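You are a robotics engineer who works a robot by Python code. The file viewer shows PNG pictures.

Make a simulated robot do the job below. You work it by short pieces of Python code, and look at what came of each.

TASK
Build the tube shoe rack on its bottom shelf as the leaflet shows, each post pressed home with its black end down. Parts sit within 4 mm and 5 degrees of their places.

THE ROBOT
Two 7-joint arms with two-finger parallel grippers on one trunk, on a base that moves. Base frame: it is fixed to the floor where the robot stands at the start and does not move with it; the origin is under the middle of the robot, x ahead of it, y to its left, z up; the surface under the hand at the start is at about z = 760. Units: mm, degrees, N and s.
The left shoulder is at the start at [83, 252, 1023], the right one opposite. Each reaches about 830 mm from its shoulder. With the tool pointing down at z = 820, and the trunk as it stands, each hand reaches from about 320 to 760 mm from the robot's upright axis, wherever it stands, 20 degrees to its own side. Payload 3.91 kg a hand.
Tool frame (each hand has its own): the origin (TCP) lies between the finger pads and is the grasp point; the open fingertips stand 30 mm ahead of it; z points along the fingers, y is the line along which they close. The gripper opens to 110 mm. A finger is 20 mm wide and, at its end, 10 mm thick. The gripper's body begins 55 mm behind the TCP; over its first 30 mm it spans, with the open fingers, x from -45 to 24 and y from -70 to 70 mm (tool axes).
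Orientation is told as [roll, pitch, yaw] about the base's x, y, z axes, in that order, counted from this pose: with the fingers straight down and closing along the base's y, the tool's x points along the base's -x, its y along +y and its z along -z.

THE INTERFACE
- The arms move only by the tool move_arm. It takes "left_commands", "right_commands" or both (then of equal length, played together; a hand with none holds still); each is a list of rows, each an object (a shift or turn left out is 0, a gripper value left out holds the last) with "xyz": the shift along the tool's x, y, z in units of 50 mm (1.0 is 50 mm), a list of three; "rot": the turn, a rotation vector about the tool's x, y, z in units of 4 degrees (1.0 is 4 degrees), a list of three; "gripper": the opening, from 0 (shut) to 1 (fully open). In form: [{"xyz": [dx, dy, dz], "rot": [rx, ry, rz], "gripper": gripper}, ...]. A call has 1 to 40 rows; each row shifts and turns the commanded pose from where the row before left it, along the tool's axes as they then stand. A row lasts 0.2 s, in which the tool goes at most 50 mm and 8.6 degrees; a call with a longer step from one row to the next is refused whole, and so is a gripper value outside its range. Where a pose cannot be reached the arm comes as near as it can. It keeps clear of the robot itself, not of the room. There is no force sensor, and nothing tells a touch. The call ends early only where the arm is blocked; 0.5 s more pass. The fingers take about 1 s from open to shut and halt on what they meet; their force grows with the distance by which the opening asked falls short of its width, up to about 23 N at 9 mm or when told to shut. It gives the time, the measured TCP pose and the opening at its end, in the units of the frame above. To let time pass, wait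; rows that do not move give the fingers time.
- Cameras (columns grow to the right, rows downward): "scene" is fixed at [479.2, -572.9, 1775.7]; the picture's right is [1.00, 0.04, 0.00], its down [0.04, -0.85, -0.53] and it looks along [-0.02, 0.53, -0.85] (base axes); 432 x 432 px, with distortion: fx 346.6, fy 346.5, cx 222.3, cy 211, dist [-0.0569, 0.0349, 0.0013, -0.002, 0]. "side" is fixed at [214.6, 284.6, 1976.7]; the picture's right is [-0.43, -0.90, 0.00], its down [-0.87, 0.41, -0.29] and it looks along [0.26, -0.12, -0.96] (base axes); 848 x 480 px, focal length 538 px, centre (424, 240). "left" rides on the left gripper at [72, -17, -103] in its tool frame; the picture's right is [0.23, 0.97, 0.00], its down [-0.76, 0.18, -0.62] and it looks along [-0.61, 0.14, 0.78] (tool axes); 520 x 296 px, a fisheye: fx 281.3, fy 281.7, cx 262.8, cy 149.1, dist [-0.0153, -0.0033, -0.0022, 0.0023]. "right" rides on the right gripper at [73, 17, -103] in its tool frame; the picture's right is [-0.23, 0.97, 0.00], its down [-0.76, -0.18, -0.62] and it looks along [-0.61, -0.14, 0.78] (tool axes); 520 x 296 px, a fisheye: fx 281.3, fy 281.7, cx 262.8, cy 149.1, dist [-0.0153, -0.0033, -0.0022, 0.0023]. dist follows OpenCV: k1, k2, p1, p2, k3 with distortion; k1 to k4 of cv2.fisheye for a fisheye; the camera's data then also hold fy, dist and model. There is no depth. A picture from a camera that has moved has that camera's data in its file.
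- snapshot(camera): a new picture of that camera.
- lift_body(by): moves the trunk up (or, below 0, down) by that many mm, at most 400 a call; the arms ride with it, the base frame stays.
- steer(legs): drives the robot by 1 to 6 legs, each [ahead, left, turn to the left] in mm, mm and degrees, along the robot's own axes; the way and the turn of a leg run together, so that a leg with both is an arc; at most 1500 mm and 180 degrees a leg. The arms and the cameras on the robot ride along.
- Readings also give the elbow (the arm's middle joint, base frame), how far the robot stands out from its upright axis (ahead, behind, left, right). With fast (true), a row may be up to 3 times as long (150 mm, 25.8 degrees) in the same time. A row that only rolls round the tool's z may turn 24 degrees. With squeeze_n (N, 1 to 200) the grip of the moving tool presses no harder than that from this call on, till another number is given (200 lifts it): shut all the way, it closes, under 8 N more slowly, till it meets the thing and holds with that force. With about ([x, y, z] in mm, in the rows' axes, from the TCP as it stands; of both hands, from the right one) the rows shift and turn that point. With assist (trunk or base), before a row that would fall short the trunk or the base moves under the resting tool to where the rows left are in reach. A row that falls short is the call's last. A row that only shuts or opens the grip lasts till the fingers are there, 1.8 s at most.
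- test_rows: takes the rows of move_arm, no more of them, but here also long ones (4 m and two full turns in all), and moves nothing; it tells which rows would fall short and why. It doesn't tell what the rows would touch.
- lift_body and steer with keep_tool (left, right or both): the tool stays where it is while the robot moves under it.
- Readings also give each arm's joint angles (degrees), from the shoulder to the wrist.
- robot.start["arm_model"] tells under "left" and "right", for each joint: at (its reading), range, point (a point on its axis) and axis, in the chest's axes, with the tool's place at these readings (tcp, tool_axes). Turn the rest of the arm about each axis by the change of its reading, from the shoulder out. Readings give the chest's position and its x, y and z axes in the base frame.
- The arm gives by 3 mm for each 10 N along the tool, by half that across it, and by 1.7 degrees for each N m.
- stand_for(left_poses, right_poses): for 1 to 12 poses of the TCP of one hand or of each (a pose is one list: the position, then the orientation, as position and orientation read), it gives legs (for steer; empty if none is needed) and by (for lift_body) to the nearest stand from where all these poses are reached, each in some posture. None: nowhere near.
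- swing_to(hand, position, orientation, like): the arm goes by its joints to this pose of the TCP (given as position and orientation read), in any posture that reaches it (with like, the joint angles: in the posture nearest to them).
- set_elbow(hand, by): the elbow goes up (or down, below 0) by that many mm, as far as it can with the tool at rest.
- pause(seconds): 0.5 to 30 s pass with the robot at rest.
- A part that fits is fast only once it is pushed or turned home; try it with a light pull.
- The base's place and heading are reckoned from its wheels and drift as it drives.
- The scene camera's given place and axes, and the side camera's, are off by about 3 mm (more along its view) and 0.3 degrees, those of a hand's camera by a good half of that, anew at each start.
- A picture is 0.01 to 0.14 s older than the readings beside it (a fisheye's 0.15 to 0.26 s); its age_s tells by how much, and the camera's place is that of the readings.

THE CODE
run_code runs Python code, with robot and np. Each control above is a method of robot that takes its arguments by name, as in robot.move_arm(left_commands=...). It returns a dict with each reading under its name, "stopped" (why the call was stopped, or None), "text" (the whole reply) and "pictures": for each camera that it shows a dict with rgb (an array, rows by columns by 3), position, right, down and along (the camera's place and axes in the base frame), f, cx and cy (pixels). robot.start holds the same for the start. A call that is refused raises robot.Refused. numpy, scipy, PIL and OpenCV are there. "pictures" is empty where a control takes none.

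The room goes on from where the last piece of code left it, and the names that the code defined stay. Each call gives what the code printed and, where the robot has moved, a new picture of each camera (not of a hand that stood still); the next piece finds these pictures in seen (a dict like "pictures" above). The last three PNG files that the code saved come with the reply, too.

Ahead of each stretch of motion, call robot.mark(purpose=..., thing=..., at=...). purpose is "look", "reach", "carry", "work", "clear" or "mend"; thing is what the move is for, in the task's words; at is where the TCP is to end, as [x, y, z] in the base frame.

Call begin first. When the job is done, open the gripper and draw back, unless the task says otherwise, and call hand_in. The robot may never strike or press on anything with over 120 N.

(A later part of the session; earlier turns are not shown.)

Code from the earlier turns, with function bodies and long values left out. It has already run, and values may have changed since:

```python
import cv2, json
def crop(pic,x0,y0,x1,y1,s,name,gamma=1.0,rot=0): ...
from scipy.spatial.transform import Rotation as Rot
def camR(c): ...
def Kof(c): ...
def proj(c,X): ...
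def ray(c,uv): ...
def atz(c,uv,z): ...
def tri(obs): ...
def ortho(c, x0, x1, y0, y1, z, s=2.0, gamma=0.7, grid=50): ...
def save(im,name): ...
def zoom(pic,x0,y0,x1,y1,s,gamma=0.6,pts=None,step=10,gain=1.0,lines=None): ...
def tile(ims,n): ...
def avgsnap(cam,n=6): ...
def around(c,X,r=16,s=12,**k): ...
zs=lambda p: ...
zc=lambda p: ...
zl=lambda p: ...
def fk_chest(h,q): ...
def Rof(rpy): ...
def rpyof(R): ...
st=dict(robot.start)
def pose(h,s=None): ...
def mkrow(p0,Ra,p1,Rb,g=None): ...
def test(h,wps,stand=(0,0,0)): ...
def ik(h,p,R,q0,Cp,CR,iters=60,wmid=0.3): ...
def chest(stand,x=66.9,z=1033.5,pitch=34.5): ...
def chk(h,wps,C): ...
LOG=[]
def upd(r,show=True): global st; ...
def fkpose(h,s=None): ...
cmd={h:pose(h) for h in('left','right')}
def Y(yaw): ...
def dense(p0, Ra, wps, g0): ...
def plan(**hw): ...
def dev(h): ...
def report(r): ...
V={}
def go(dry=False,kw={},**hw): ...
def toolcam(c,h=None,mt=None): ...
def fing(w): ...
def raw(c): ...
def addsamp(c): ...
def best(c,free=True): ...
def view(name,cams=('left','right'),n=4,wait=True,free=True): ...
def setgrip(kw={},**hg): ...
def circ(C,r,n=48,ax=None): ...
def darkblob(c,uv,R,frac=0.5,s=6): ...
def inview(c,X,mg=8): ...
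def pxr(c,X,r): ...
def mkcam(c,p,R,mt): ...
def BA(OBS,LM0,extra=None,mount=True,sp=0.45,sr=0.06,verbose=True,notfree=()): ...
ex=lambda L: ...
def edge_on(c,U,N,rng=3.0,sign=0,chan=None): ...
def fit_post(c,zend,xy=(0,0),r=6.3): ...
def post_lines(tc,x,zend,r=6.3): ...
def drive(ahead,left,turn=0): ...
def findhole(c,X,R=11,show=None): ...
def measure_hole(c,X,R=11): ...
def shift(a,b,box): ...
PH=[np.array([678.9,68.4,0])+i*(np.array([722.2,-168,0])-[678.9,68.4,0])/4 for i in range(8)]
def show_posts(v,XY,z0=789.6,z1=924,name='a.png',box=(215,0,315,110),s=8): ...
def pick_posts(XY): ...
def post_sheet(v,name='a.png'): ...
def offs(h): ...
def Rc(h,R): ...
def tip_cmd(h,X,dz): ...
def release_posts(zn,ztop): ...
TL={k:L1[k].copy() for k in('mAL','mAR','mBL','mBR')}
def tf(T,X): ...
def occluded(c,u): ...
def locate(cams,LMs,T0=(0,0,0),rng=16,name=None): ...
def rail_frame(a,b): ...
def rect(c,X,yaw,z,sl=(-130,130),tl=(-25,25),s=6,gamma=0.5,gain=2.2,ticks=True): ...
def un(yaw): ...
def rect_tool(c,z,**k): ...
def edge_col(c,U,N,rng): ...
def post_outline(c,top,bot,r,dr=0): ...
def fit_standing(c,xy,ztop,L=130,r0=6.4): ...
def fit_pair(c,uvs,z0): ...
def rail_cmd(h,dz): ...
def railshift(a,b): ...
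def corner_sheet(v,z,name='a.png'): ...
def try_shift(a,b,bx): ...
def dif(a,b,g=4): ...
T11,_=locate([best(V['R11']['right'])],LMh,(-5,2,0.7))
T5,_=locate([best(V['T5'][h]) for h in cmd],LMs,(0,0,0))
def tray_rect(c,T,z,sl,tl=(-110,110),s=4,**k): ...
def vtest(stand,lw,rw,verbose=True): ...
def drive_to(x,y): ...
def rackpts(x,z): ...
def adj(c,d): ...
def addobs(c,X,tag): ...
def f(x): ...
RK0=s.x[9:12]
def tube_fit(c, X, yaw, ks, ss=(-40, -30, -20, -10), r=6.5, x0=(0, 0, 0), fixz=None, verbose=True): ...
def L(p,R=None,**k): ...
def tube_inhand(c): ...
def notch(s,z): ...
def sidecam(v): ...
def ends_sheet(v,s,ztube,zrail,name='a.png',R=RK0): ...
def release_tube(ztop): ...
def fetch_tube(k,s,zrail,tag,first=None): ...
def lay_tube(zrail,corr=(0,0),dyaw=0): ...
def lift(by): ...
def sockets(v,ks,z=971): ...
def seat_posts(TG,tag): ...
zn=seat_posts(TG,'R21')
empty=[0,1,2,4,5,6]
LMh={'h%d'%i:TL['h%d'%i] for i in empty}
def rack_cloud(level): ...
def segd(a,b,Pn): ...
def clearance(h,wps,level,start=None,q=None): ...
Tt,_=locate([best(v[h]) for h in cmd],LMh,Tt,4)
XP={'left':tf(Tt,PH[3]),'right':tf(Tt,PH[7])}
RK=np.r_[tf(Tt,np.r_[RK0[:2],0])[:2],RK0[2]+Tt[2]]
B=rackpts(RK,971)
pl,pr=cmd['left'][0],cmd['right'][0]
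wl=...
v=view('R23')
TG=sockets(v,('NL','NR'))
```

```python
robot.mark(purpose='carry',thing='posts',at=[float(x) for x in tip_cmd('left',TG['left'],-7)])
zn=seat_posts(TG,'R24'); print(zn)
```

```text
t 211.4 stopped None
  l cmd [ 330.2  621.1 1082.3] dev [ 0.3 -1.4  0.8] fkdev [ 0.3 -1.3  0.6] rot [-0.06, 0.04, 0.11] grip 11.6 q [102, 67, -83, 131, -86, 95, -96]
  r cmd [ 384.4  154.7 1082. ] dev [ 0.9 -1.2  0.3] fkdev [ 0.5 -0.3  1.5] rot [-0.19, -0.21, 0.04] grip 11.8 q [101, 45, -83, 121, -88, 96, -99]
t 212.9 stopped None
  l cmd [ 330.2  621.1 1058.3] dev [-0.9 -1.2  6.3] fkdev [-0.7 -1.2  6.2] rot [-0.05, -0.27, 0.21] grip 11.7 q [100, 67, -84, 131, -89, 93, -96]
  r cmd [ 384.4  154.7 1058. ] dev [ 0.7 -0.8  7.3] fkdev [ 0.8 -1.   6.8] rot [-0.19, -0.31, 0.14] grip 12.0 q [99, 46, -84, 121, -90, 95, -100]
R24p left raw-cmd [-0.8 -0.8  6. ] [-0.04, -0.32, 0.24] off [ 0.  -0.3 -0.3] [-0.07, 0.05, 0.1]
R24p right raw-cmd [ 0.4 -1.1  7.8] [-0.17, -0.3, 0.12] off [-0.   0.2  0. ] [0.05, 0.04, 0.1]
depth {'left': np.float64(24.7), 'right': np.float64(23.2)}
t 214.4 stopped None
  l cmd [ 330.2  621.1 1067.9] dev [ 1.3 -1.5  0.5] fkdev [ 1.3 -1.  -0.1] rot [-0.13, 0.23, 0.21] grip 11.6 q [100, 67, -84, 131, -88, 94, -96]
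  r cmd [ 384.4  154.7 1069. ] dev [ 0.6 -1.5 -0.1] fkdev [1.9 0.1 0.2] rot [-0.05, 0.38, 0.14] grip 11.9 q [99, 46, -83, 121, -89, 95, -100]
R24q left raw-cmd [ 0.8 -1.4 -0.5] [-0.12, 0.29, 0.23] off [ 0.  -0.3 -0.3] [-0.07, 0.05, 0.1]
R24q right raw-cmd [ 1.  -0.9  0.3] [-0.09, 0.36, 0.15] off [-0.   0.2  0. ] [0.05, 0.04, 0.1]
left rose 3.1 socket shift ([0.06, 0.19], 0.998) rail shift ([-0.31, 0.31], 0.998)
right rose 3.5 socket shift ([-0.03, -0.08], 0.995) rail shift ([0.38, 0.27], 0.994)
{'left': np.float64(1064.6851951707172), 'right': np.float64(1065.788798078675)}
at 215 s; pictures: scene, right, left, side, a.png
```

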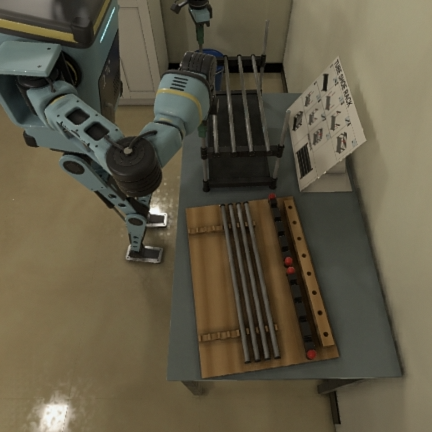

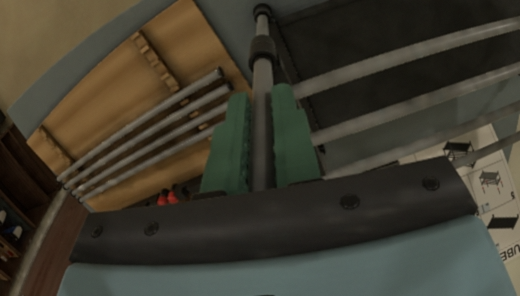

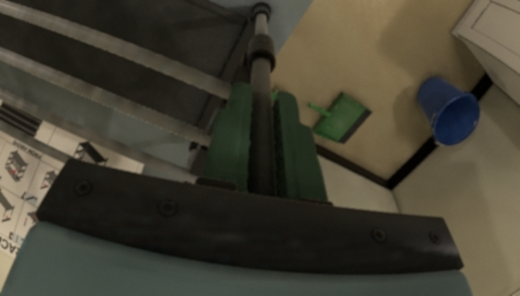

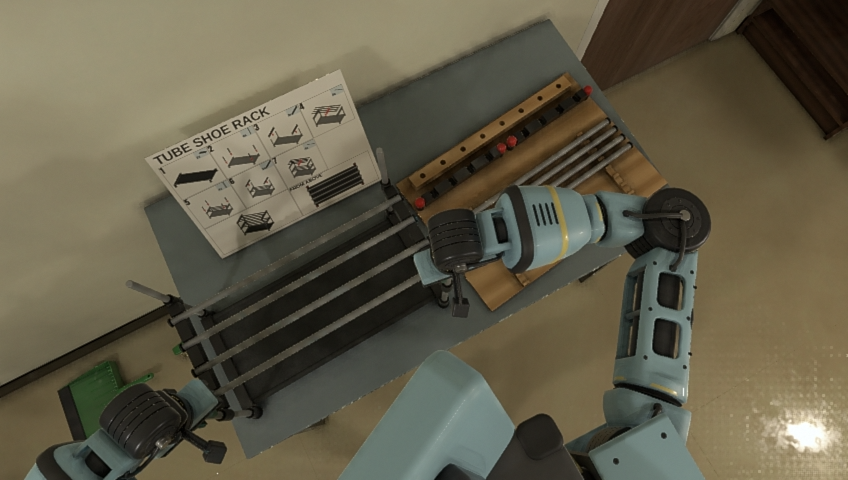

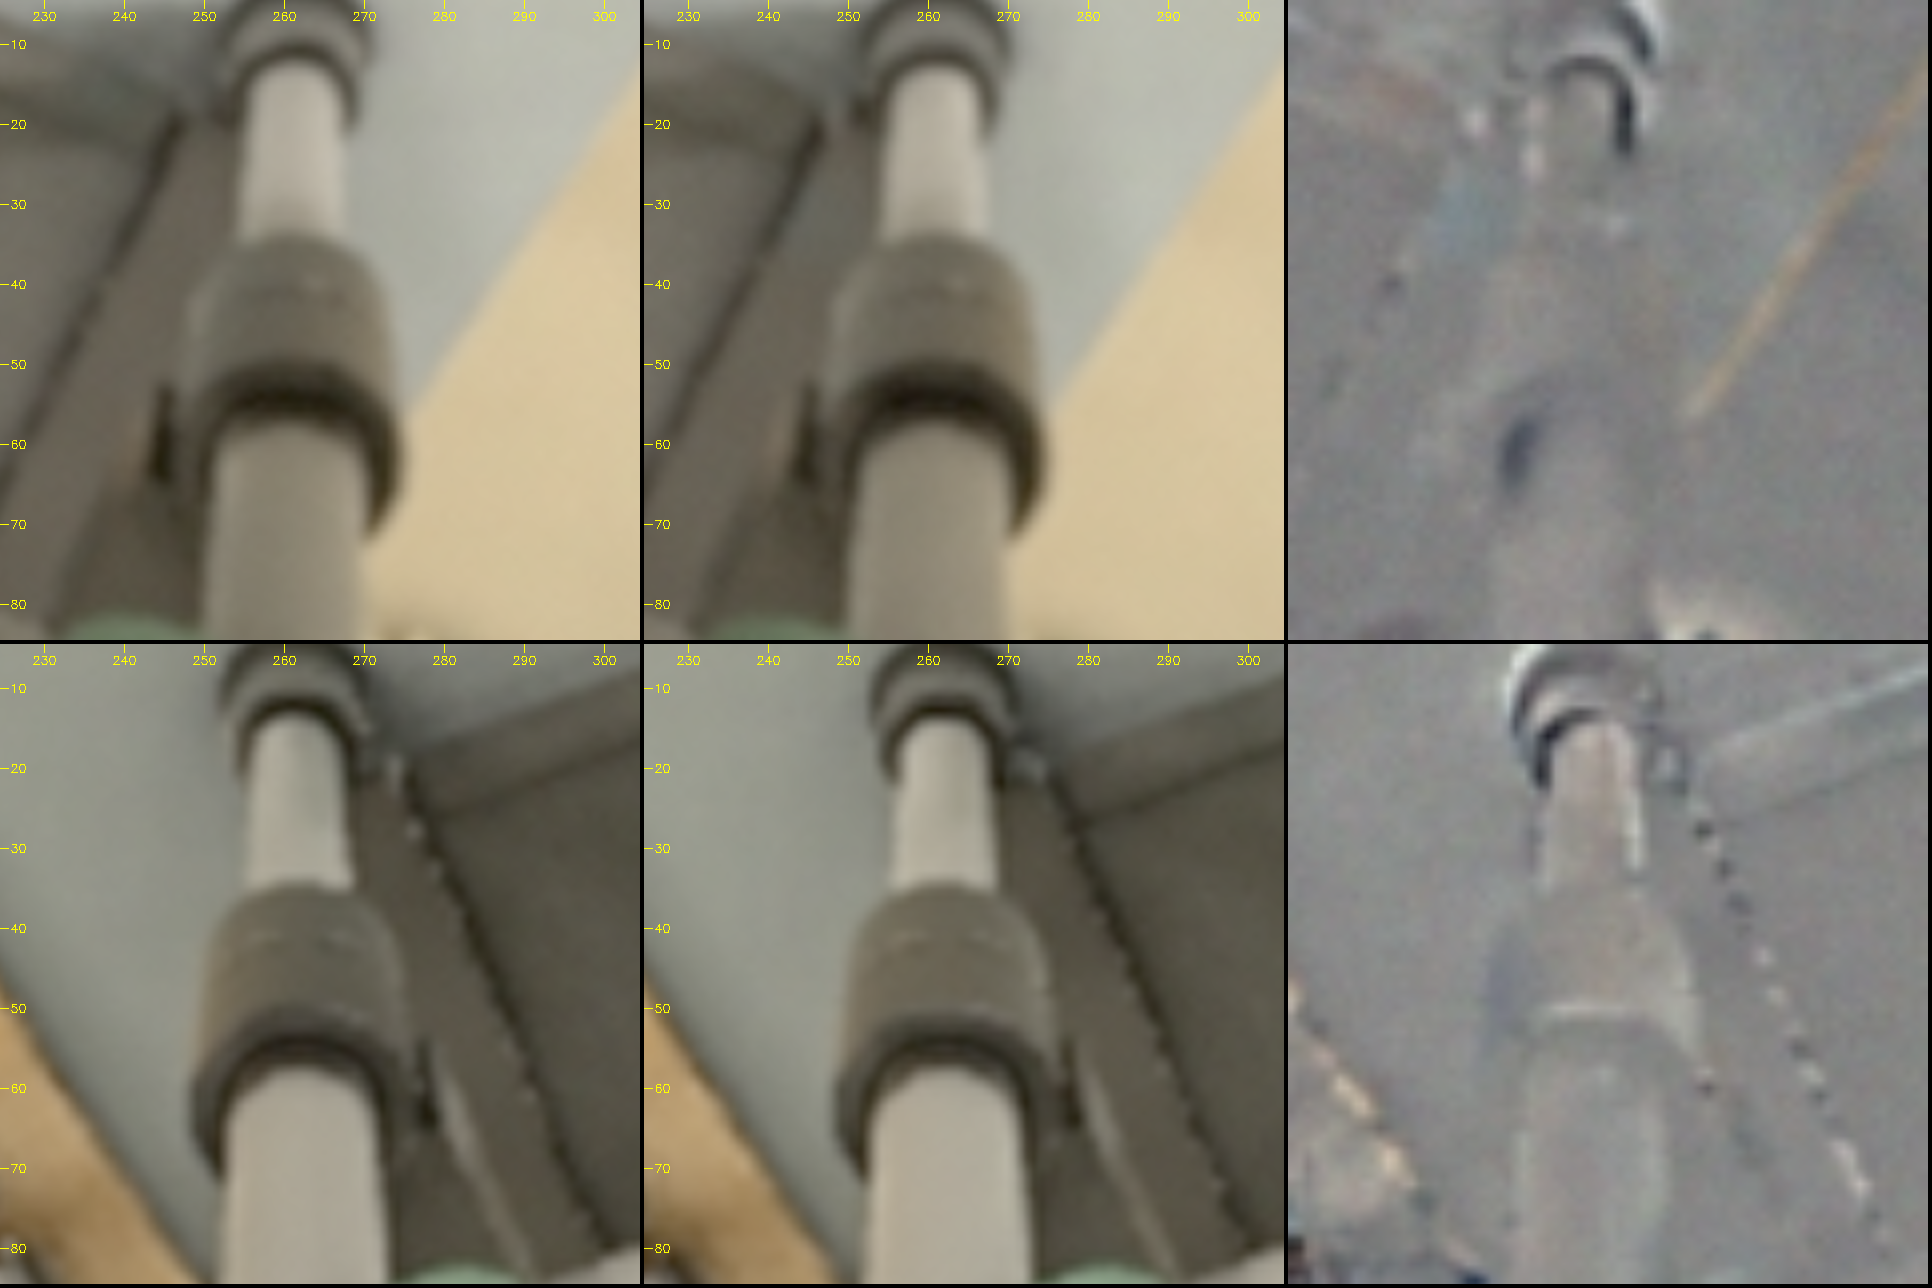

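```python
release_posts({h:zn[h]-3 for h in zn},1168)
v=view('R25',cams=('left','right','side','scene'))
print(st['robot x, y, heading'], st['chest position'])
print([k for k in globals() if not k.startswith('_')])
```

```text
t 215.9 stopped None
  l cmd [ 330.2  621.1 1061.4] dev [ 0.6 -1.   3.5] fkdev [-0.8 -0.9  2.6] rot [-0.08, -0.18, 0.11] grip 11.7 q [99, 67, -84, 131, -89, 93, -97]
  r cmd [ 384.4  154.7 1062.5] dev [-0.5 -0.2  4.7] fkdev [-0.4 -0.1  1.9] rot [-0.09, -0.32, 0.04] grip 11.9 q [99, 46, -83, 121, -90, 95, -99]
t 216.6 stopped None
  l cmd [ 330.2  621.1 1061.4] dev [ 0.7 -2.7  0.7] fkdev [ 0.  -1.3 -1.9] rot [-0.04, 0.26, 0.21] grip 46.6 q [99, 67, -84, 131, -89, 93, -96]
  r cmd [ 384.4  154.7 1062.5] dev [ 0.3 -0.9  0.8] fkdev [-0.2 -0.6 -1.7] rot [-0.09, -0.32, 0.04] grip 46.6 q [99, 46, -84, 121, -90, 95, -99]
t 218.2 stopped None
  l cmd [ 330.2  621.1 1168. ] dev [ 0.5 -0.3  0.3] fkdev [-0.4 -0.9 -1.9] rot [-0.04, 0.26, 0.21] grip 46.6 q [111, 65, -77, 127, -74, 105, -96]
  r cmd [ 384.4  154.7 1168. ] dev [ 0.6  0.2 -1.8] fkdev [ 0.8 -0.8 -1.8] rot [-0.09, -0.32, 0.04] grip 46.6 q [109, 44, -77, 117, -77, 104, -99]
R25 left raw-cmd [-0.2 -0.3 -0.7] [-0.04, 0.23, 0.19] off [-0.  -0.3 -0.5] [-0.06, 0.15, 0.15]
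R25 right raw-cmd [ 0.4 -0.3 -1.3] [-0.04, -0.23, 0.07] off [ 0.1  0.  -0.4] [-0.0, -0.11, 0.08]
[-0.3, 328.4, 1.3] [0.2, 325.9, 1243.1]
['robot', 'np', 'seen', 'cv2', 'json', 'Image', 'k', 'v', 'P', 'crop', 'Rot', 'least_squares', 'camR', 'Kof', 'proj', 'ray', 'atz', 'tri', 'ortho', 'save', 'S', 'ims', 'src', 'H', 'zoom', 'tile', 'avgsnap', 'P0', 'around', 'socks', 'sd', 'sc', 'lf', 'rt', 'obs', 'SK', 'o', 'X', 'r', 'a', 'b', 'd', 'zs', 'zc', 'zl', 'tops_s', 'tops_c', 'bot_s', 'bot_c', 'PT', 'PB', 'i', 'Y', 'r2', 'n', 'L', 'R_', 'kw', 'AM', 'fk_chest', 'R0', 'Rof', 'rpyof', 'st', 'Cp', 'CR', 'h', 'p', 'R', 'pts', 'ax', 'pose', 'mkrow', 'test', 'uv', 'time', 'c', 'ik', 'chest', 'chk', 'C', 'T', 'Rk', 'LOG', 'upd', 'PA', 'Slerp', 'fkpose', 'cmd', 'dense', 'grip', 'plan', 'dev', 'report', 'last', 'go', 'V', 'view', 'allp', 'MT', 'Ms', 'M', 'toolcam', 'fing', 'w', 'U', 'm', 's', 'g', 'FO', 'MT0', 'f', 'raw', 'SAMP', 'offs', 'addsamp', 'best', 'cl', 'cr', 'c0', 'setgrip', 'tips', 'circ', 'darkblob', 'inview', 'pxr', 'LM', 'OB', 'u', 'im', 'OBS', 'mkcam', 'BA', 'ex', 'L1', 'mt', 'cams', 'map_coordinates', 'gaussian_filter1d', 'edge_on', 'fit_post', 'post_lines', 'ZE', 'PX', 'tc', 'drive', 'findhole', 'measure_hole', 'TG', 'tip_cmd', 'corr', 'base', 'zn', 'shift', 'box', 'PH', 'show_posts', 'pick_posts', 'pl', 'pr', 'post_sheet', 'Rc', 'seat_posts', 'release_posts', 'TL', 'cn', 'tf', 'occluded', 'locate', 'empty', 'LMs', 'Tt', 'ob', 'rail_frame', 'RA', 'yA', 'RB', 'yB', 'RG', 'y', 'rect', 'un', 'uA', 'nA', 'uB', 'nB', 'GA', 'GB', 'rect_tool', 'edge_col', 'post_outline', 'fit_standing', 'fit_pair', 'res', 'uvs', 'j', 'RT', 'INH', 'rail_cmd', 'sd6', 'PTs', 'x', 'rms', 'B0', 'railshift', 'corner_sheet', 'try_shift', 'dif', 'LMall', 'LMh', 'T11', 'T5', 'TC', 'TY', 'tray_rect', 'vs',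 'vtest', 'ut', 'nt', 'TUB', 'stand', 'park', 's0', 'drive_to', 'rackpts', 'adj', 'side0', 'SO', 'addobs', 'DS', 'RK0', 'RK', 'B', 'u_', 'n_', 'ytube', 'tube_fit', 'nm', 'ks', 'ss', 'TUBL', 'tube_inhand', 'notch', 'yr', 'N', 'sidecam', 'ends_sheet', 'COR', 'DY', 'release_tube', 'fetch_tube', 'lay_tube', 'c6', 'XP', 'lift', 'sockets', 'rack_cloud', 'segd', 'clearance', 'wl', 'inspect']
at 219 s; pictures: scene, right, left, side
```

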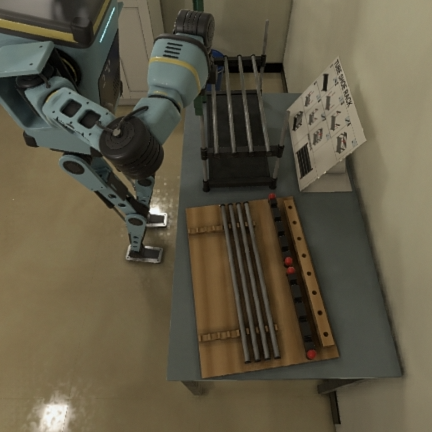

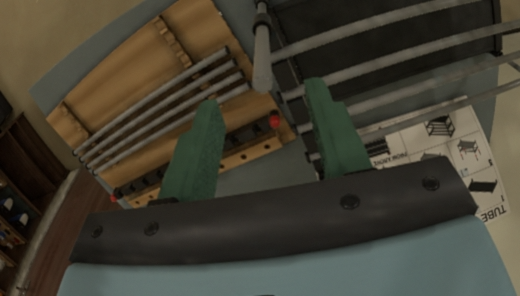

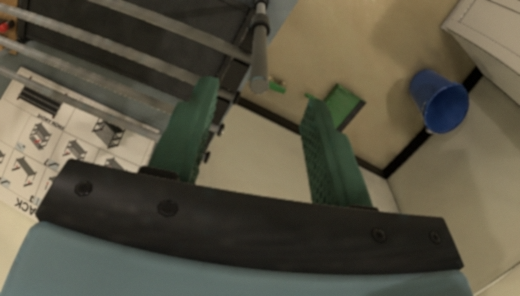

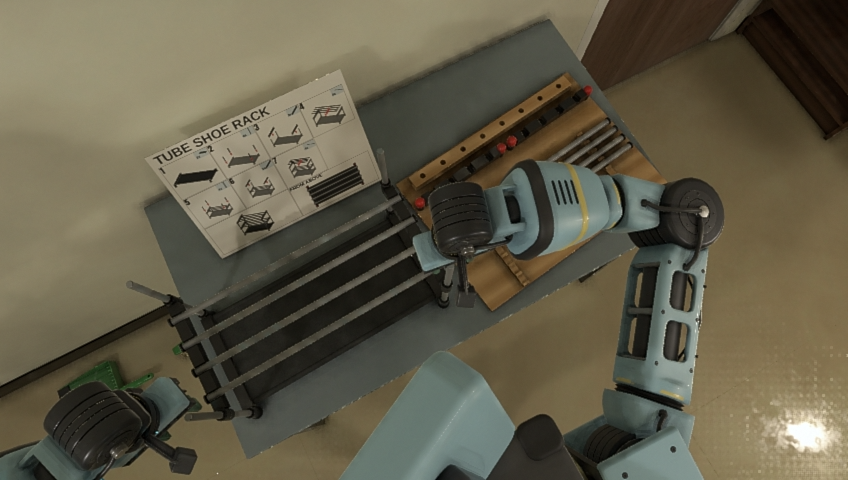

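```python
for i,(c_,r_) in enumerate(LOG):
    b=r_['robot x, y, heading']
    if i<75 and i>14:
        print(i,round(r_.get('time',0),0) if 'time' in r_ else '',np.round(b).tolist(),*[(np.round(c_[h][0]).astype(int).tolist(),round(np.degrees(np.arctan2(-c_[h][1][1,0],-c_[h][1][0,0])))) for h in('left','right')])
print(list(V.keys()))
```

```text
15  [-12.0, 327.0, 0.0] ([343, 619, 903], 20) ([390, 151, 904], -5)
16  [-12.0, 327.0, 0.0] ([343, 619, 1005], 20) ([390, 151, 1005], -5)
17  [118.0, -144.0, 1.0] ([594, -15, 868], 101) ([646, -283, 868], -79)
18  [118.0, -144.0, 1.0] ([595, -15, 807], 101) ([646, -283, 807], -79)
19  [118.0, -144.0, 1.0] ([538, 62, 1020], 96) ([573, -295, 1020], -84)
20  [38.0, 369.0, 1.0] ([454, 633, 994], 6) ([505, 166, 992], 6)
21  [38.0, 369.0, 1.0] ([454, 633, 980], 6) ([505, 167, 978], 6)
22  [38.0, 369.0, 1.0] ([454, 633, 962], 6) ([505, 167, 960], 6)
23  [38.0, 369.0, 1.0] ([454, 633, 972], 6) ([505, 167, 972], 6)
24  [38.0, 369.0, 1.0] ([454, 633, 955], 6) ([505, 167, 955], 6)
25  [38.0, 369.0, 1.0] ([454, 633, 971], 6) ([505, 167, 970], 6)
26  [38.0, 369.0, 1.0] ([454, 633, 965], 6) ([505, 167, 964], 6)
27  [38.0, 369.0, 1.0] ([454, 633, 1035], 6) ([505, 167, 1035], 6)
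28  [86.0, -114.0, 2.0] ([388, -195, 850], 101) ([420, -515, 1120], -15)
29  [86.0, -114.0, 2.0] ([391, -195, 804], 101) ([420, -515, 1120], -15)
30  [86.0, -114.0, 2.0] ([559, 413, 998], 96) ([420, -515, 1120], -15)
31  [86.0, -114.0, 2.0] ([560, 411, 975], 96) ([420, -515, 1120], -15)
32  [86.0, -114.0, 2.0] ([560, 411, 970], 96) ([420, -515, 1120], -15)
33  [86.0, -114.0, 2.0] ([560, 411, 981], 96) ([420, -515, 1120], -15)
34  [86.0, -114.0, 2.0] ([560, 411, 976], 96) ([420, -515, 1120], -15)
35  [86.0, -114.0, 2.0] ([417, -190, 846], 101) ([420, -515, 1120], -15)
36  [86.0, -114.0, 2.0] ([418, -190, 804], 101) ([420, -515, 1120], -15)
37  [86.0, -114.0, 2.0] ([506, 405, 998], 96) ([420, -515, 1120], -15)
38  [86.0, -114.0, 2.0] ([506, 405, 974], 96) ([420, -515, 1120], -15)
39  [86.0, -114.0, 2.0] ([444, -185, 846], 101) ([420, -515, 1120], -15)
40  [86.0, -114.0, 2.0] ([444, -185, 803], 101) ([420, -515, 1120], -15)
41  [86.0, -114.0, 2.0] ([453, 399, 997], 96) ([420, -515, 1120], -15)
42  [86.0, -114.0, 2.0] ([452, 399, 973], 96) ([420, -515, 1120], -15)
43  [86.0, -114.0, 2.0] ([470, -179, 845], 101) ([420, -515, 1120], -15)
44  [86.0, -114.0, 2.0] ([471, -179, 803], 101) ([420, -515, 1120], -15)
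45  [86.0, -114.0, 2.0] ([399, 394, 997], 96) ([420, -515, 1120], -15)
46  [86.0, -114.0, 2.0] ([399, 394, 973], 96) ([420, -515, 1120], -15)
47  [86.0, -114.0, 2.0] ([699, -41, 982], 21) ([747, -277, 983], -4)
48  [86.0, -114.0, 2.0] ([700, -42, 882], 21) ([747, -278, 883], -4)
49  [86.0, -114.0, 2.0] ([700, -42, 927], 21) ([747, -278, 928], -4)
50  [86.0, -114.0, 2.0] ([552, 171, 1128], 21) ([604, -296, 1128], -4)
51  [111.0, 338.0, 1.0] ([573, 647, 1081], 21) ([625, 181, 1082], -4)
52  [111.0, 338.0, 1.0] ([573, 647, 1057], 21) ([625, 181, 1058], -4)
53  [111.0, 338.0, 1.0] ([573, 647, 1070], 21) ([625, 181, 1070], -4)
54  [111.0, 338.0, 1.0] ([573, 647, 1064], 21) ([625, 181, 1064], -4)
55  [111.0, 338.0, 1.0] ([573, 647, 1168], 21) ([625, 181, 1168], -4)
56  [173.0, -137.0, 2.0] ([712, -95, 983], 21) ([760, -330, 983], -4)
57  [173.0, -137.0, 2.0] ([712, -95, 883], 21) ([761, -330, 883], -4)
58  [173.0, -137.0, 2.0] ([504, 132, 1128], 21) ([558, -335, 1128], -4)
59  [-0.0, 328.0, 1.0] ([330, 621, 1082], 21) ([384, 155, 1082], -4)
60  [-0.0, 328.0, 1.0] ([330, 621, 1058], 21) ([384, 155, 1058], -4)
61  [-0.0, 328.0, 1.0] ([330, 621, 1068], 21) ([384, 155, 1069], -4)
62  [-0.0, 328.0, 1.0] ([330, 621, 1061], 21) ([384, 155, 1062], -4)
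63  [-0.0, 328.0, 1.0] ([330, 621, 1168], 21) ([384, 155, 1168], -4)
['T0', 'T1', 'T1b', 'T2', 'T3', 'R1', 'R2', 'R3', 'R4', 'R5', 'R6', 'T4', 'T5', 'R7', 'R8p', 'R8q', 'R9', 'T6', 'T7', 'T8', 'T9', 'R10', 'R11', 'R12', 'R13', 'R14', 'R15', 'R16', 'R17', 'S', 'U0', 'U1', 'U2', 'U3', 'U4', 'U5', 'U6', 'U7a', 'U7b', 'U8a', 'U8b', 'U9a', 'U9b', 'U10', 'U11', 'R20', 'R21p', 'R21q', 'R22', 'T10', 'T11', 'T12', 'R23', 'R24p', 'R24q', 'R25']
at 219 s; pictures: none, as the robot has not moved
```

```python
v=V['R25']; sdv=sidecam(v); scv=v['scene']
def red(c,X,r=9):
    u=proj(c,np.array(X,float))[0]; im=c['rgb'].astype(float); x0,y0=int(u[0])-r,int(u[1])-r
    s=im[y0:y0+2*r+1,x0:x0+2*r+1]; m=np.clip((s[...,0]-1.9*s[...,1])/(s.sum(2)+30),0,None); m[m<0.35*m.max()]=0
    from scipy.ndimage import label
    lb,n=label(m>0); yy,xx=np.mgrid[:m.shape[0],:m.shape[1]]
    cs=[(np.array([(xx*m*(lb==i)).sum(),(yy*m*(lb==i)).sum()])/(m*(lb==i)).sum()+[x0,y0],(lb==i).sum()) for i in range(1,n+1)]
    return min(cs,key=lambda a:np.linalg.norm(a[0]-u))
CAP={'tAL':[617.7,102.3,805],'tAR':[661.6,-133.5,805],'tBL':[667,-163.9,805],'tBR':[709.3,-400.8,805]}
for k,X in CAP.items():
    a=red(sdv,X); b=red(scv,X); print(k,a,b,tri([(sdv,a[0]),(scv,b[0])]) if True else '')
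ims=[around(c,np.array(X),r=16,s=14,gamma=0.55) for c in(sdv,scv) for X in CAP.values()]
save(tile(ims,4),'a.png')
```

```text
tAL (array([419.4, 202.4]), np.int64(69)) (array([271.7, 196.4]), np.int64(20)) (array([618.4, 104.9, 796.4]), [array([-0.3, -0.4]), array([-0.3,  0.1])])
tAR (array([501.4, 147.6]), np.int64(48)) (array([287.8, 262. ]), np.int64(49)) (array([ 661.6, -135. ,  793.1]), [array([-0.1, -0.1]), array([-0.1,  0. ])])
tBL (array([511.2, 141.6]), np.int64(72)) (array([290.4, 270.8]), np.int64(28)) (array([ 667. , -164.1,  792.9]), [array([-0.4, -0.5]), array([-0.5,  0.1])])
tBR (array([587.2,  89.8]), np.int64(49)) (array([311.3, 353.9]), np.int64(54)) (array([ 709.7, -401.2,  796.8]), [array([-0.2, -0.3]), array([-0.3,  0.1])])
at 219 s; pictures: a.png
```

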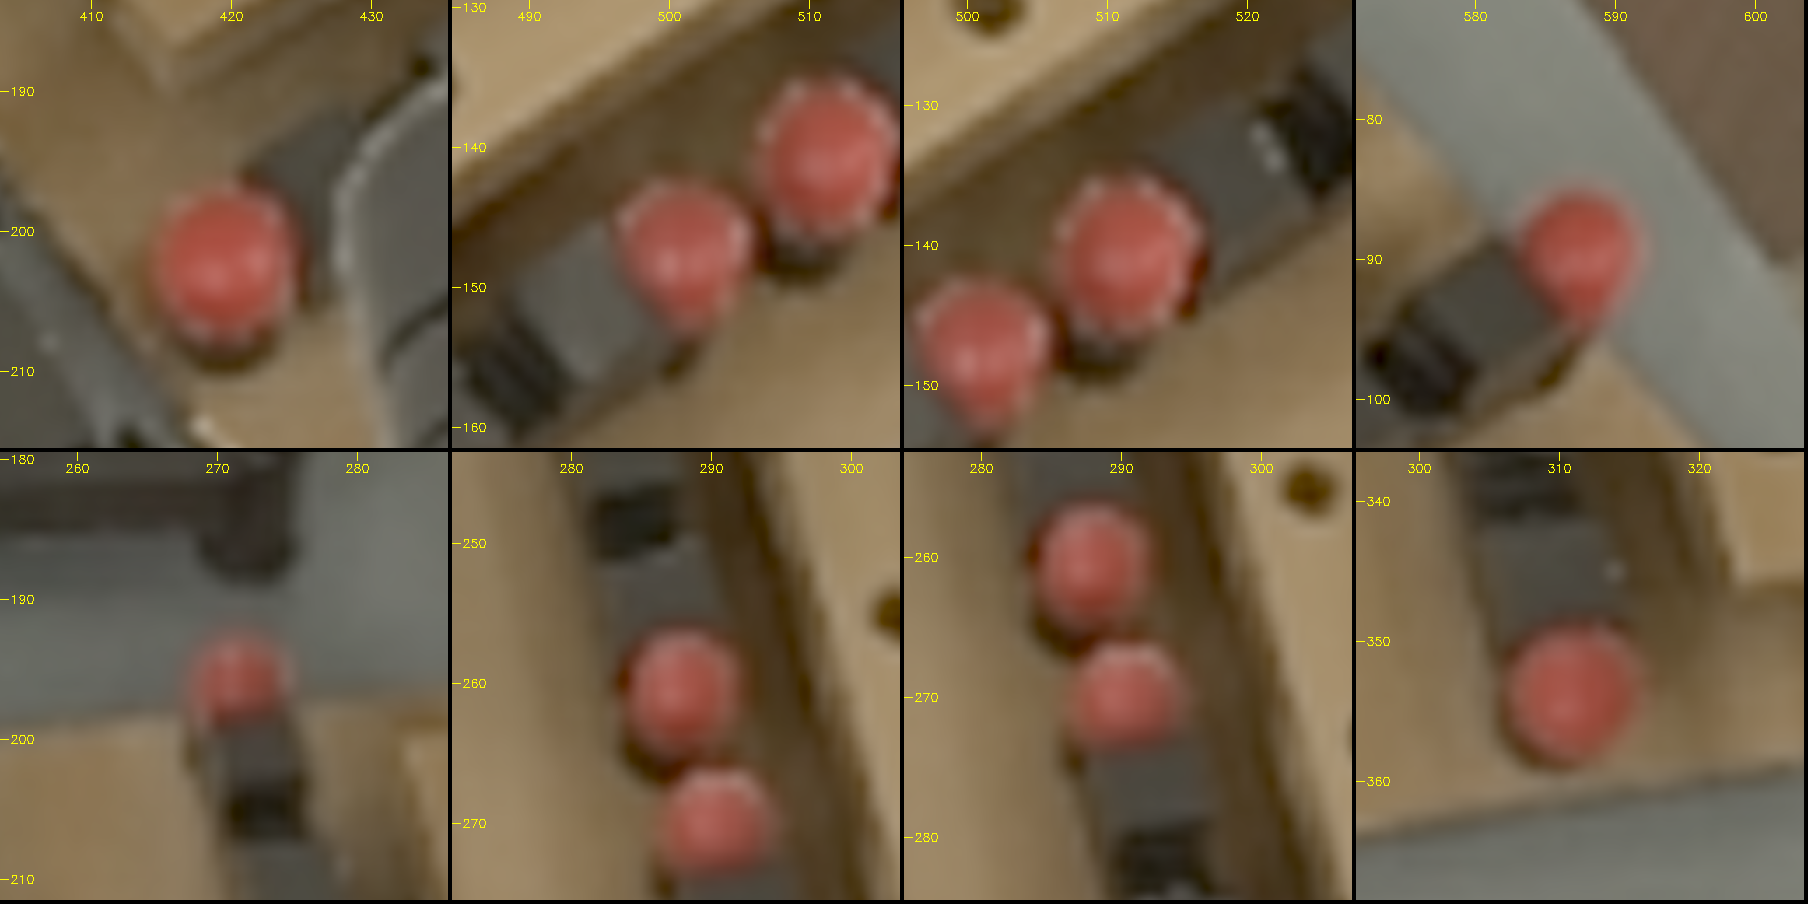

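```python
for k in ['T4','T5','U10','U11','T10','T11','T12']:
    print(k,{h:(np.round(V[k][h]['cmd'][0]).tolist()) for h in V[k] if h in cmd})
print(Tt,T5,T11)
tA=np.array([639.3,-15,803]); tB=np.array([687.6,-282.3,803])
ims=[]
for k in ['T10']:
    for h in('left','right'):
        c=best(V[k][h]); ims.append((255*np.clip(1.5*c['rgb']/255.,0,1)**0.6).astype(np.uint8))
save(cv2.resize(np.hstack(ims),None,fx=1.8,fy=1.8),'b.png')
ims=[]
for h in('left','right'):
    c=best(V['T10'][h])
    for X in (tA,tB): ims.append(rect(c,tf(Tt,X),100.2+Tt[2],803,sl=(-140,140),tl=(-50,30),s=5))
save(tile(ims,1),'a.png')
```

```text
T4 {'left': [690.0, 9.0, 983.0], 'right': [733.0, -227.0, 983.0]}
T5 {'left': [485.0, 112.0, 965.0], 'right': [530.0, -356.0, 965.0]}
U10 {'left': [699.0, -41.0, 982.0], 'right': [747.0, -277.0, 983.0]}
U11 {'left': [552.0, 171.0, 1128.0], 'right': [604.0, -296.0, 1128.0]}
T10 {'left': [632.0, 175.0, 1169.0], 'right': [685.0, -292.0, 1168.0]}
T11 {'left': [712.0, -95.0, 983.0], 'right': [760.0, -330.0, 983.0]}
T12 {'left': [504.0, 132.0, 1128.0], 'right': [558.0, -335.0, 1128.0]}
[-1.5  9.5  1.3] [-0.1 -0.6  0.2] [0.4 1.4 0.6]
at 219 s; pictures: b.png, a.png
```

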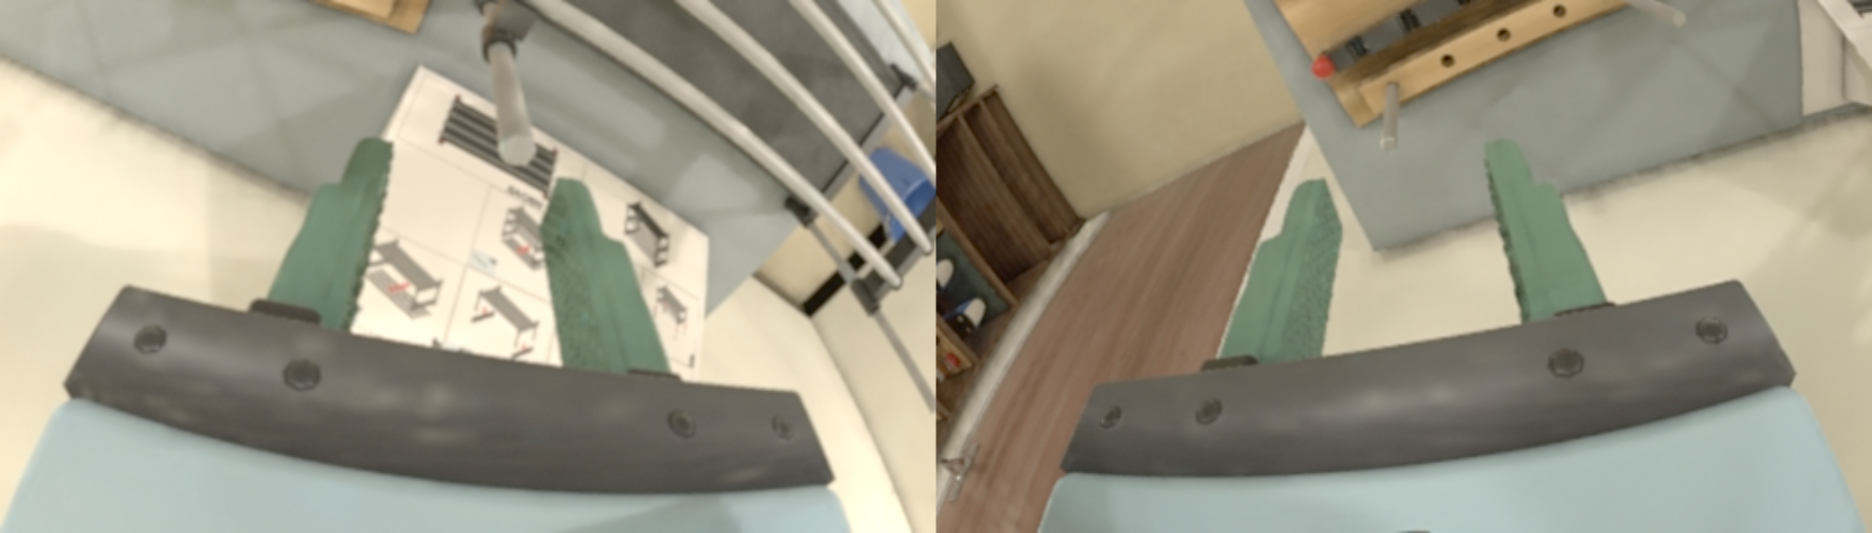

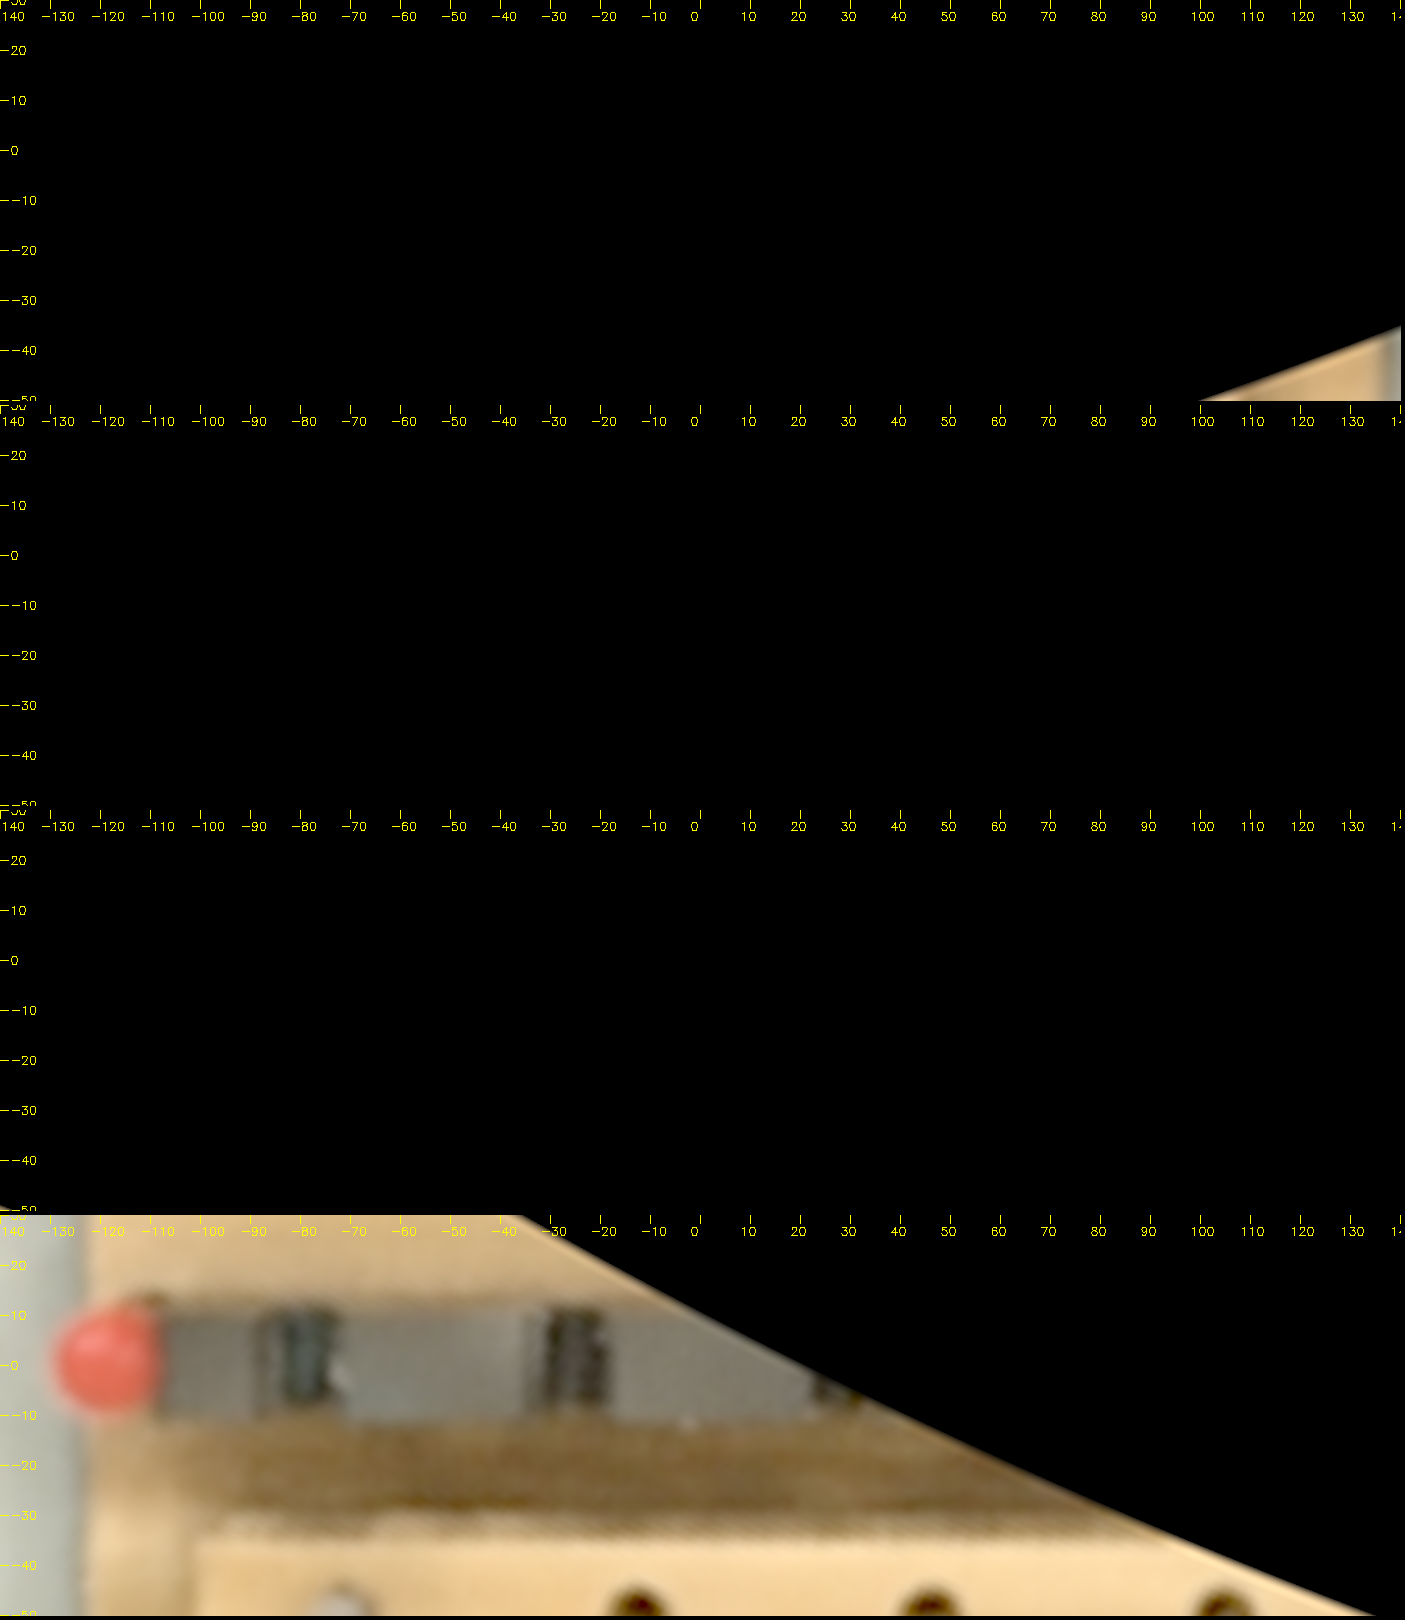

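```python
def armpts(h,q,Cp,CR): 
    x,Rx,pts,ax=fk_chest(h,q); return pts@CR.T+Cp
def swv(h,S,W,E):
    d=(W-S)/np.linalg.norm(W-S); o=np.cross([0,0,1],d); o/=np.linalg.norm(o); o*=(1 if h=='left' else -1); up=np.cross(d,o)*(1 if h=='left' else -1); e=E-S
    return np.degrees(np.arctan2(e@up,e@o))
for i in (17,18,19,20,28,29,30,43,44,45,47,48,50,51,55,56,57,58,59,63):
    r_=LOG[i][1]; Cp_=np.array(r_['chest position']); CR_=np.array(r_['chest axes']).T; s=str(i)
    for h in ('left','right'):
        P_=armpts(h,r_[h+'_joint angles'],Cp_,CR_); s+=' | %s swv %.0f a %.0f b %.0f w-tcp %s e-read %s'%(h[0],swv(h,P_[1],P_[5],P_[3]),np.linalg.norm(P_[3]-P_[1]),np.linalg.norm(P_[5]-P_[3]),np.round(P_[5]-r_[h+'_position']).tolist(),np.round(P_[3]-r_[h+'_elbow']).tolist())
    print(s)
print(np.round(armpts('left',st['left_joint angles'],np.array(st['chest position']),np.array(st['chest axes']).T)))
for stand in [(175,-280,1.3),(175,-250,1.3),(160,-280,1.3),(175,-310,1.3),(190,-300,1.3)]:
    lw=[(639,-6,1100,101),(639,-6,868,101),(639,-6,807,101),(639,-6,1000,101),(stand[0]+420,stand[1]+206,1183,96)]
    rw=[(692,-270,1100,-79),(692,-270,868,-79),(692,-270,807,-79),(692,-270,1000,-79),(stand[0]+455,stand[1]-151,1183,-84)]
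    vtest(stand,lw,rw)
```

```text
17 | l swv -1 a 334 b 309 w-tcp [2.0, 1.0, 189.0] e-read [1.0, 1.0, -0.0] | r swv -4 a 334 b 309 w-tcp [1.0, 2.0, 189.0] e-read [0.0, 4.0, -0.0]
18 | l swv -0 a 334 b 309 w-tcp [1.0, 0.0, 189.0] e-read [2.0, 2.0, 3.0] | r swv -3 a 334 b 309 w-tcp [-1.0, -0.0, 188.0] e-read [-1.0, 1.0, 1.0]
19 | l swv -3 a 334 b 309 w-tcp [2.0, 1.0, 189.0] e-read [2.0, 2.0, -1.0] | r swv -7 a 334 b 309 w-tcp [1.0, -1.0, 189.0] e-read [1.0, 0.0, -2.0]
20 | l swv -5 a 334 b 309 w-tcp [2.0, -1.0, 190.0] e-read [1.0, -0.0, 1.0] | r swv -9 a 334 b 309 w-tcp [2.0, 1.0, 189.0] e-read [0.0, -1.0, -1.0]
28 | l swv -2 a 334 b 309 w-tcp [-1.0, 0.0, 189.0] e-read [0.0, -1.0, -1.0] | r swv -18 a 334 b 309 w-tcp [-0.0, 1.0, 189.0] e-read [1.0, 0.0, -6.0]
29 | l swv -2 a 334 b 309 w-tcp [-1.0, 1.0, 189.0] e-read [-1.0, 2.0, -3.0] | r swv -18 a 334 b 309 w-tcp [-0.0, 0.0, 189.0] e-read [1.0, 0.0, -6.0]
30 | l swv -7 a 334 b 309 w-tcp [0.0, -1.0, 190.0] e-read [0.0, -2.0, 0.0] | r swv -18 a 334 b 309 w-tcp [0.0, -0.0, 189.0] e-read [1.0, -0.0, -2.0]
43 | l swv -8 a 334 b 309 w-tcp [-1.0, -1.0, 190.0] e-read [1.0, -0.0, -1.0] | r swv -18 a 334 b 309 w-tcp [-0.0, 0.0, 188.0] e-read [4.0, -3.0, 0.0]
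44 | l swv -8 a 334 b 309 w-tcp [1.0, 0.0, 190.0] e-read [2.0, 3.0, 3.0] | r swv -18 a 334 b 309 w-tcp [-0.0, 0.0, 188.0] e-read [4.0, -3.0, 0.0]
45 | l swv -2 a 334 b 309 w-tcp [1.0, -1.0, 189.0] e-read [-1.0, -0.0, 1.0] | r swv -18 a 334 b 309 w-tcp [-1.0, 1.0, 189.0] e-read [-1.0, -1.0, 2.0]
47 | l swv -8 a 334 b 309 w-tcp [-1.0, -0.0, 189.0] e-read [-2.0, -2.0, -1.0] | r swv -8 a 334 b 309 w-tcp [-0.0, 1.0, 189.0] e-read [-0.0, 0.0, -1.0]
48 | l swv -8 a 334 b 309 w-tcp [0.0, -1.0, 190.0] e-read [2.0, -3.0, 2.0] | r swv -7 a 334 b 309 w-tcp [1.0, 1.0, 191.0] e-read [-1.0, -2.0, 3.0]
50 | l swv -6 a 334 b 309 w-tcp [-0.0, -0.0, 189.0] e-read [1.0, -3.0, -5.0] | r swv -4 a 334 b 309 w-tcp [-1.0, -0.0, 189.0] e-read [1.0, 3.0, -1.0]
51 | l swv -5 a 334 b 309 w-tcp [-1.0, -0.0, 188.0] e-read [-4.0, 1.0, -2.0] | r swv -3 a 334 b 309 w-tcp [-2.0, 0.0, 188.0] e-read [1.0, 1.0, -0.0]
55 | l swv -9 a 334 b 309 w-tcp [-0.0, 0.0, 193.0] e-read [1.0, 2.0, 4.0] | r swv -5 a 334 b 309 w-tcp [-1.0, -0.0, 191.0] e-read [-4.0, 0.0, 2.0]
56 | l swv -1 a 334 b 309 w-tcp [0.0, -0.0, 190.0] e-read [0.0, 1.0, 0.0] | r swv -3 a 334 b 309 w-tcp [-1.0, 1.0, 191.0] e-read [1.0, -1.0, 0.0]
57 | l swv -1 a 334 b 309 w-tcp [-1.0, -0.0, 190.0] e-read [1.0, 4.0, 1.0] | r swv -1 a 334 b 309 w-tcp [-1.0, -0.0, 190.0] e-read [1.0, 2.0, 1.0]
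58 | l swv -5 a 334 b 309 w-tcp [1.0, -1.0, 189.0] e-read [1.0, 1.0, -0.0] | r swv -5 a 334 b 309 w-tcp [0.0, 1.0, 189.0] e-read [-1.0, 2.0, 0.0]
59 | l swv -3 a 334 b 309 w-tcp [0.0, -0.0, 190.0] e-read [-0.0, 2.0, 2.0] | r swv -4 a 334 b 309 w-tcp [-2.0, 2.0, 191.0] e-read [-1.0, 1.0, 2.0]
63 | l swv -8 a 334 b 309 w-tcp [-0.0, -1.0, 188.0] e-read [1.0, -1.0, -3.0] | r swv -6 a 334 b 309 w-tcp [-1.0, -1.0, 190.0] e-read [-1.0, 0.0, -2.0]
[[  15.  508. 1239.]
 [  14.  578. 1239.]
 [  54.  670. 1245.]
 [ 172.  871. 1271.]
 [ 239.  801. 1304.]
 [ 331.  620. 1356.]
 [ 330.  620. 1301.]]
(175, -280, 1.3) every row is in reach
(175, -250, 1.3) every row is in reach
(160, -280, 1.3) every row is in reach
(175, -310, 1.3) every row is in reach
(190, -300, 1.3) every row is in reach
at 219 s; pictures: scene, side
```

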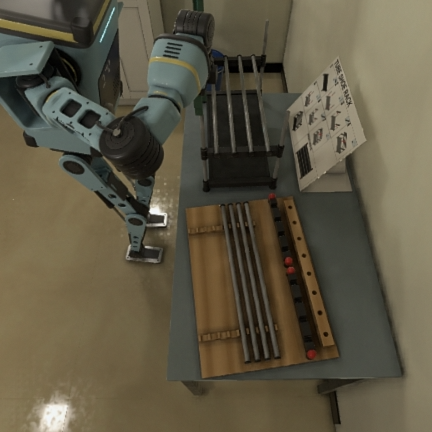

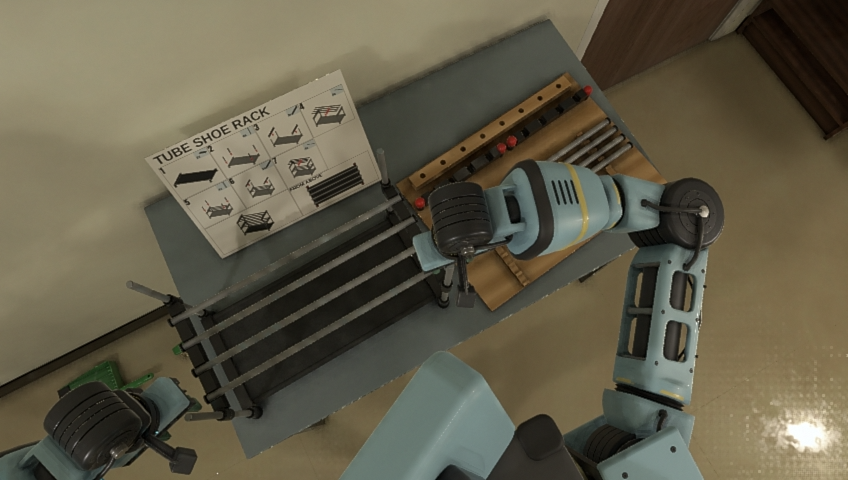

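```python
b_=np.array(st['robot x, y, heading']); Cp_=np.array(st['chest position']); CR_=np.array(st['chest axes']).T
SREL={h:Rot.from_euler('z',-b_[2],degrees=True).apply(armpts(h,st[h+'_joint angles'],Cp_,CR_)[1]-[b_[0],b_[1],0]) for h in cmd}; print(SREL)
def elbow(h,S,W,sw=-8):
    D=np.linalg.norm(W-S); d=(W-S)/D; sg=1 if h=='left' else -1; o=np.cross([0,0,1],d); o/=np.linalg.norm(o); o*=sg; up=np.cross(d,o)*sg
    x=(334**2-309**2+D*D)/(2*D); r=np.sqrt(max(334**2-x*x,0)); return S+x*d+r*(np.cos(np.radians(sw))*o+np.sin(np.radians(sw))*up)
def clear2(stand,h,wps,level,start=None,verbose=False):
    S=Rot.from_euler('z',stand[2],degrees=True).apply(SREL[h])+[stand[0],stand[1],0]; Pn=rack_cloud(level)
    T,u,X,sl,G=dense(*(start or cmd[h]),wps,0); out=[]; loc=[]
    for i in list(range(0,len(u),15))+[len(u)-1]:
        R=sl(u[i]).as_matrix(); W=X[i]-R[:,2]*189; E=elbow(h,S,W)
        out.append((segd(S,E,Pn)-60,segd(E,W,Pn)-70,segd(W,X[i]-R[:,2]*110,Pn)-60,segd(X[i]+R@[-10,-55,-75],X[i]+R@[-10,55,-75],Pn)-42)); loc.append(np.r_[X[i],E])
    out=np.array(out); print(stand,h,'clear upper/fore/wrist/body',np.round(out.min(0)),'worst at',np.round(loc[out.min(1).argmin()]).tolist())
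for stand in [(175,-220,1.3),(175,-250,1.3),(175,-280,1.3),(175,-310,1.3),(150,-280,1.3)]:
    p0=np.array([stand[0]+331,stand[1]+293,1168.])
    clear2(stand,'left',[dict(p=np.array([620,-6,1060.]),R=Y(85),v=200,r=60),dict(p=np.array([639,-6,868.]),R=Y(101),v=200),dict(p=np.array([639,-6,807.]),v=200)],2,start=(p0,Y(21)))
```

```text
{'left': array([  19.6,  249.5, 1238.9]), 'right': array([  20.3, -254.5, 1238.9])}
(175, -220, 1.3) left clear upper/fore/wrist/body [-49.  -6. 122. 125.] worst at [639.0, -6.0, 807.0, 430.0, 203.0, 1086.0]
(175, -250, 1.3) left clear upper/fore/wrist/body [-57. -25. 122. 128.] worst at [639.0, -6.0, 812.0, 418.0, 191.0, 1088.0]
(175, -280, 1.3) left clear upper/fore/wrist/body [-59. -44. 122. 128.] worst at [639.0, -6.0, 830.0, 405.0, 181.0, 1097.0]
(175, -310, 1.3) left clear upper/fore/wrist/body [-59. -61. 122. 128.] worst at [639.0, -6.0, 812.0, 392.0, 158.0, 1088.0]
(150, -280, 1.3) left clear upper/fore/wrist/body [-60. -59. 122. 128.] worst at [639.0, -6.0, 844.0, 396.0, 170.0, 1105.0]
at 219 s; pictures: none, as the robot has not moved
```

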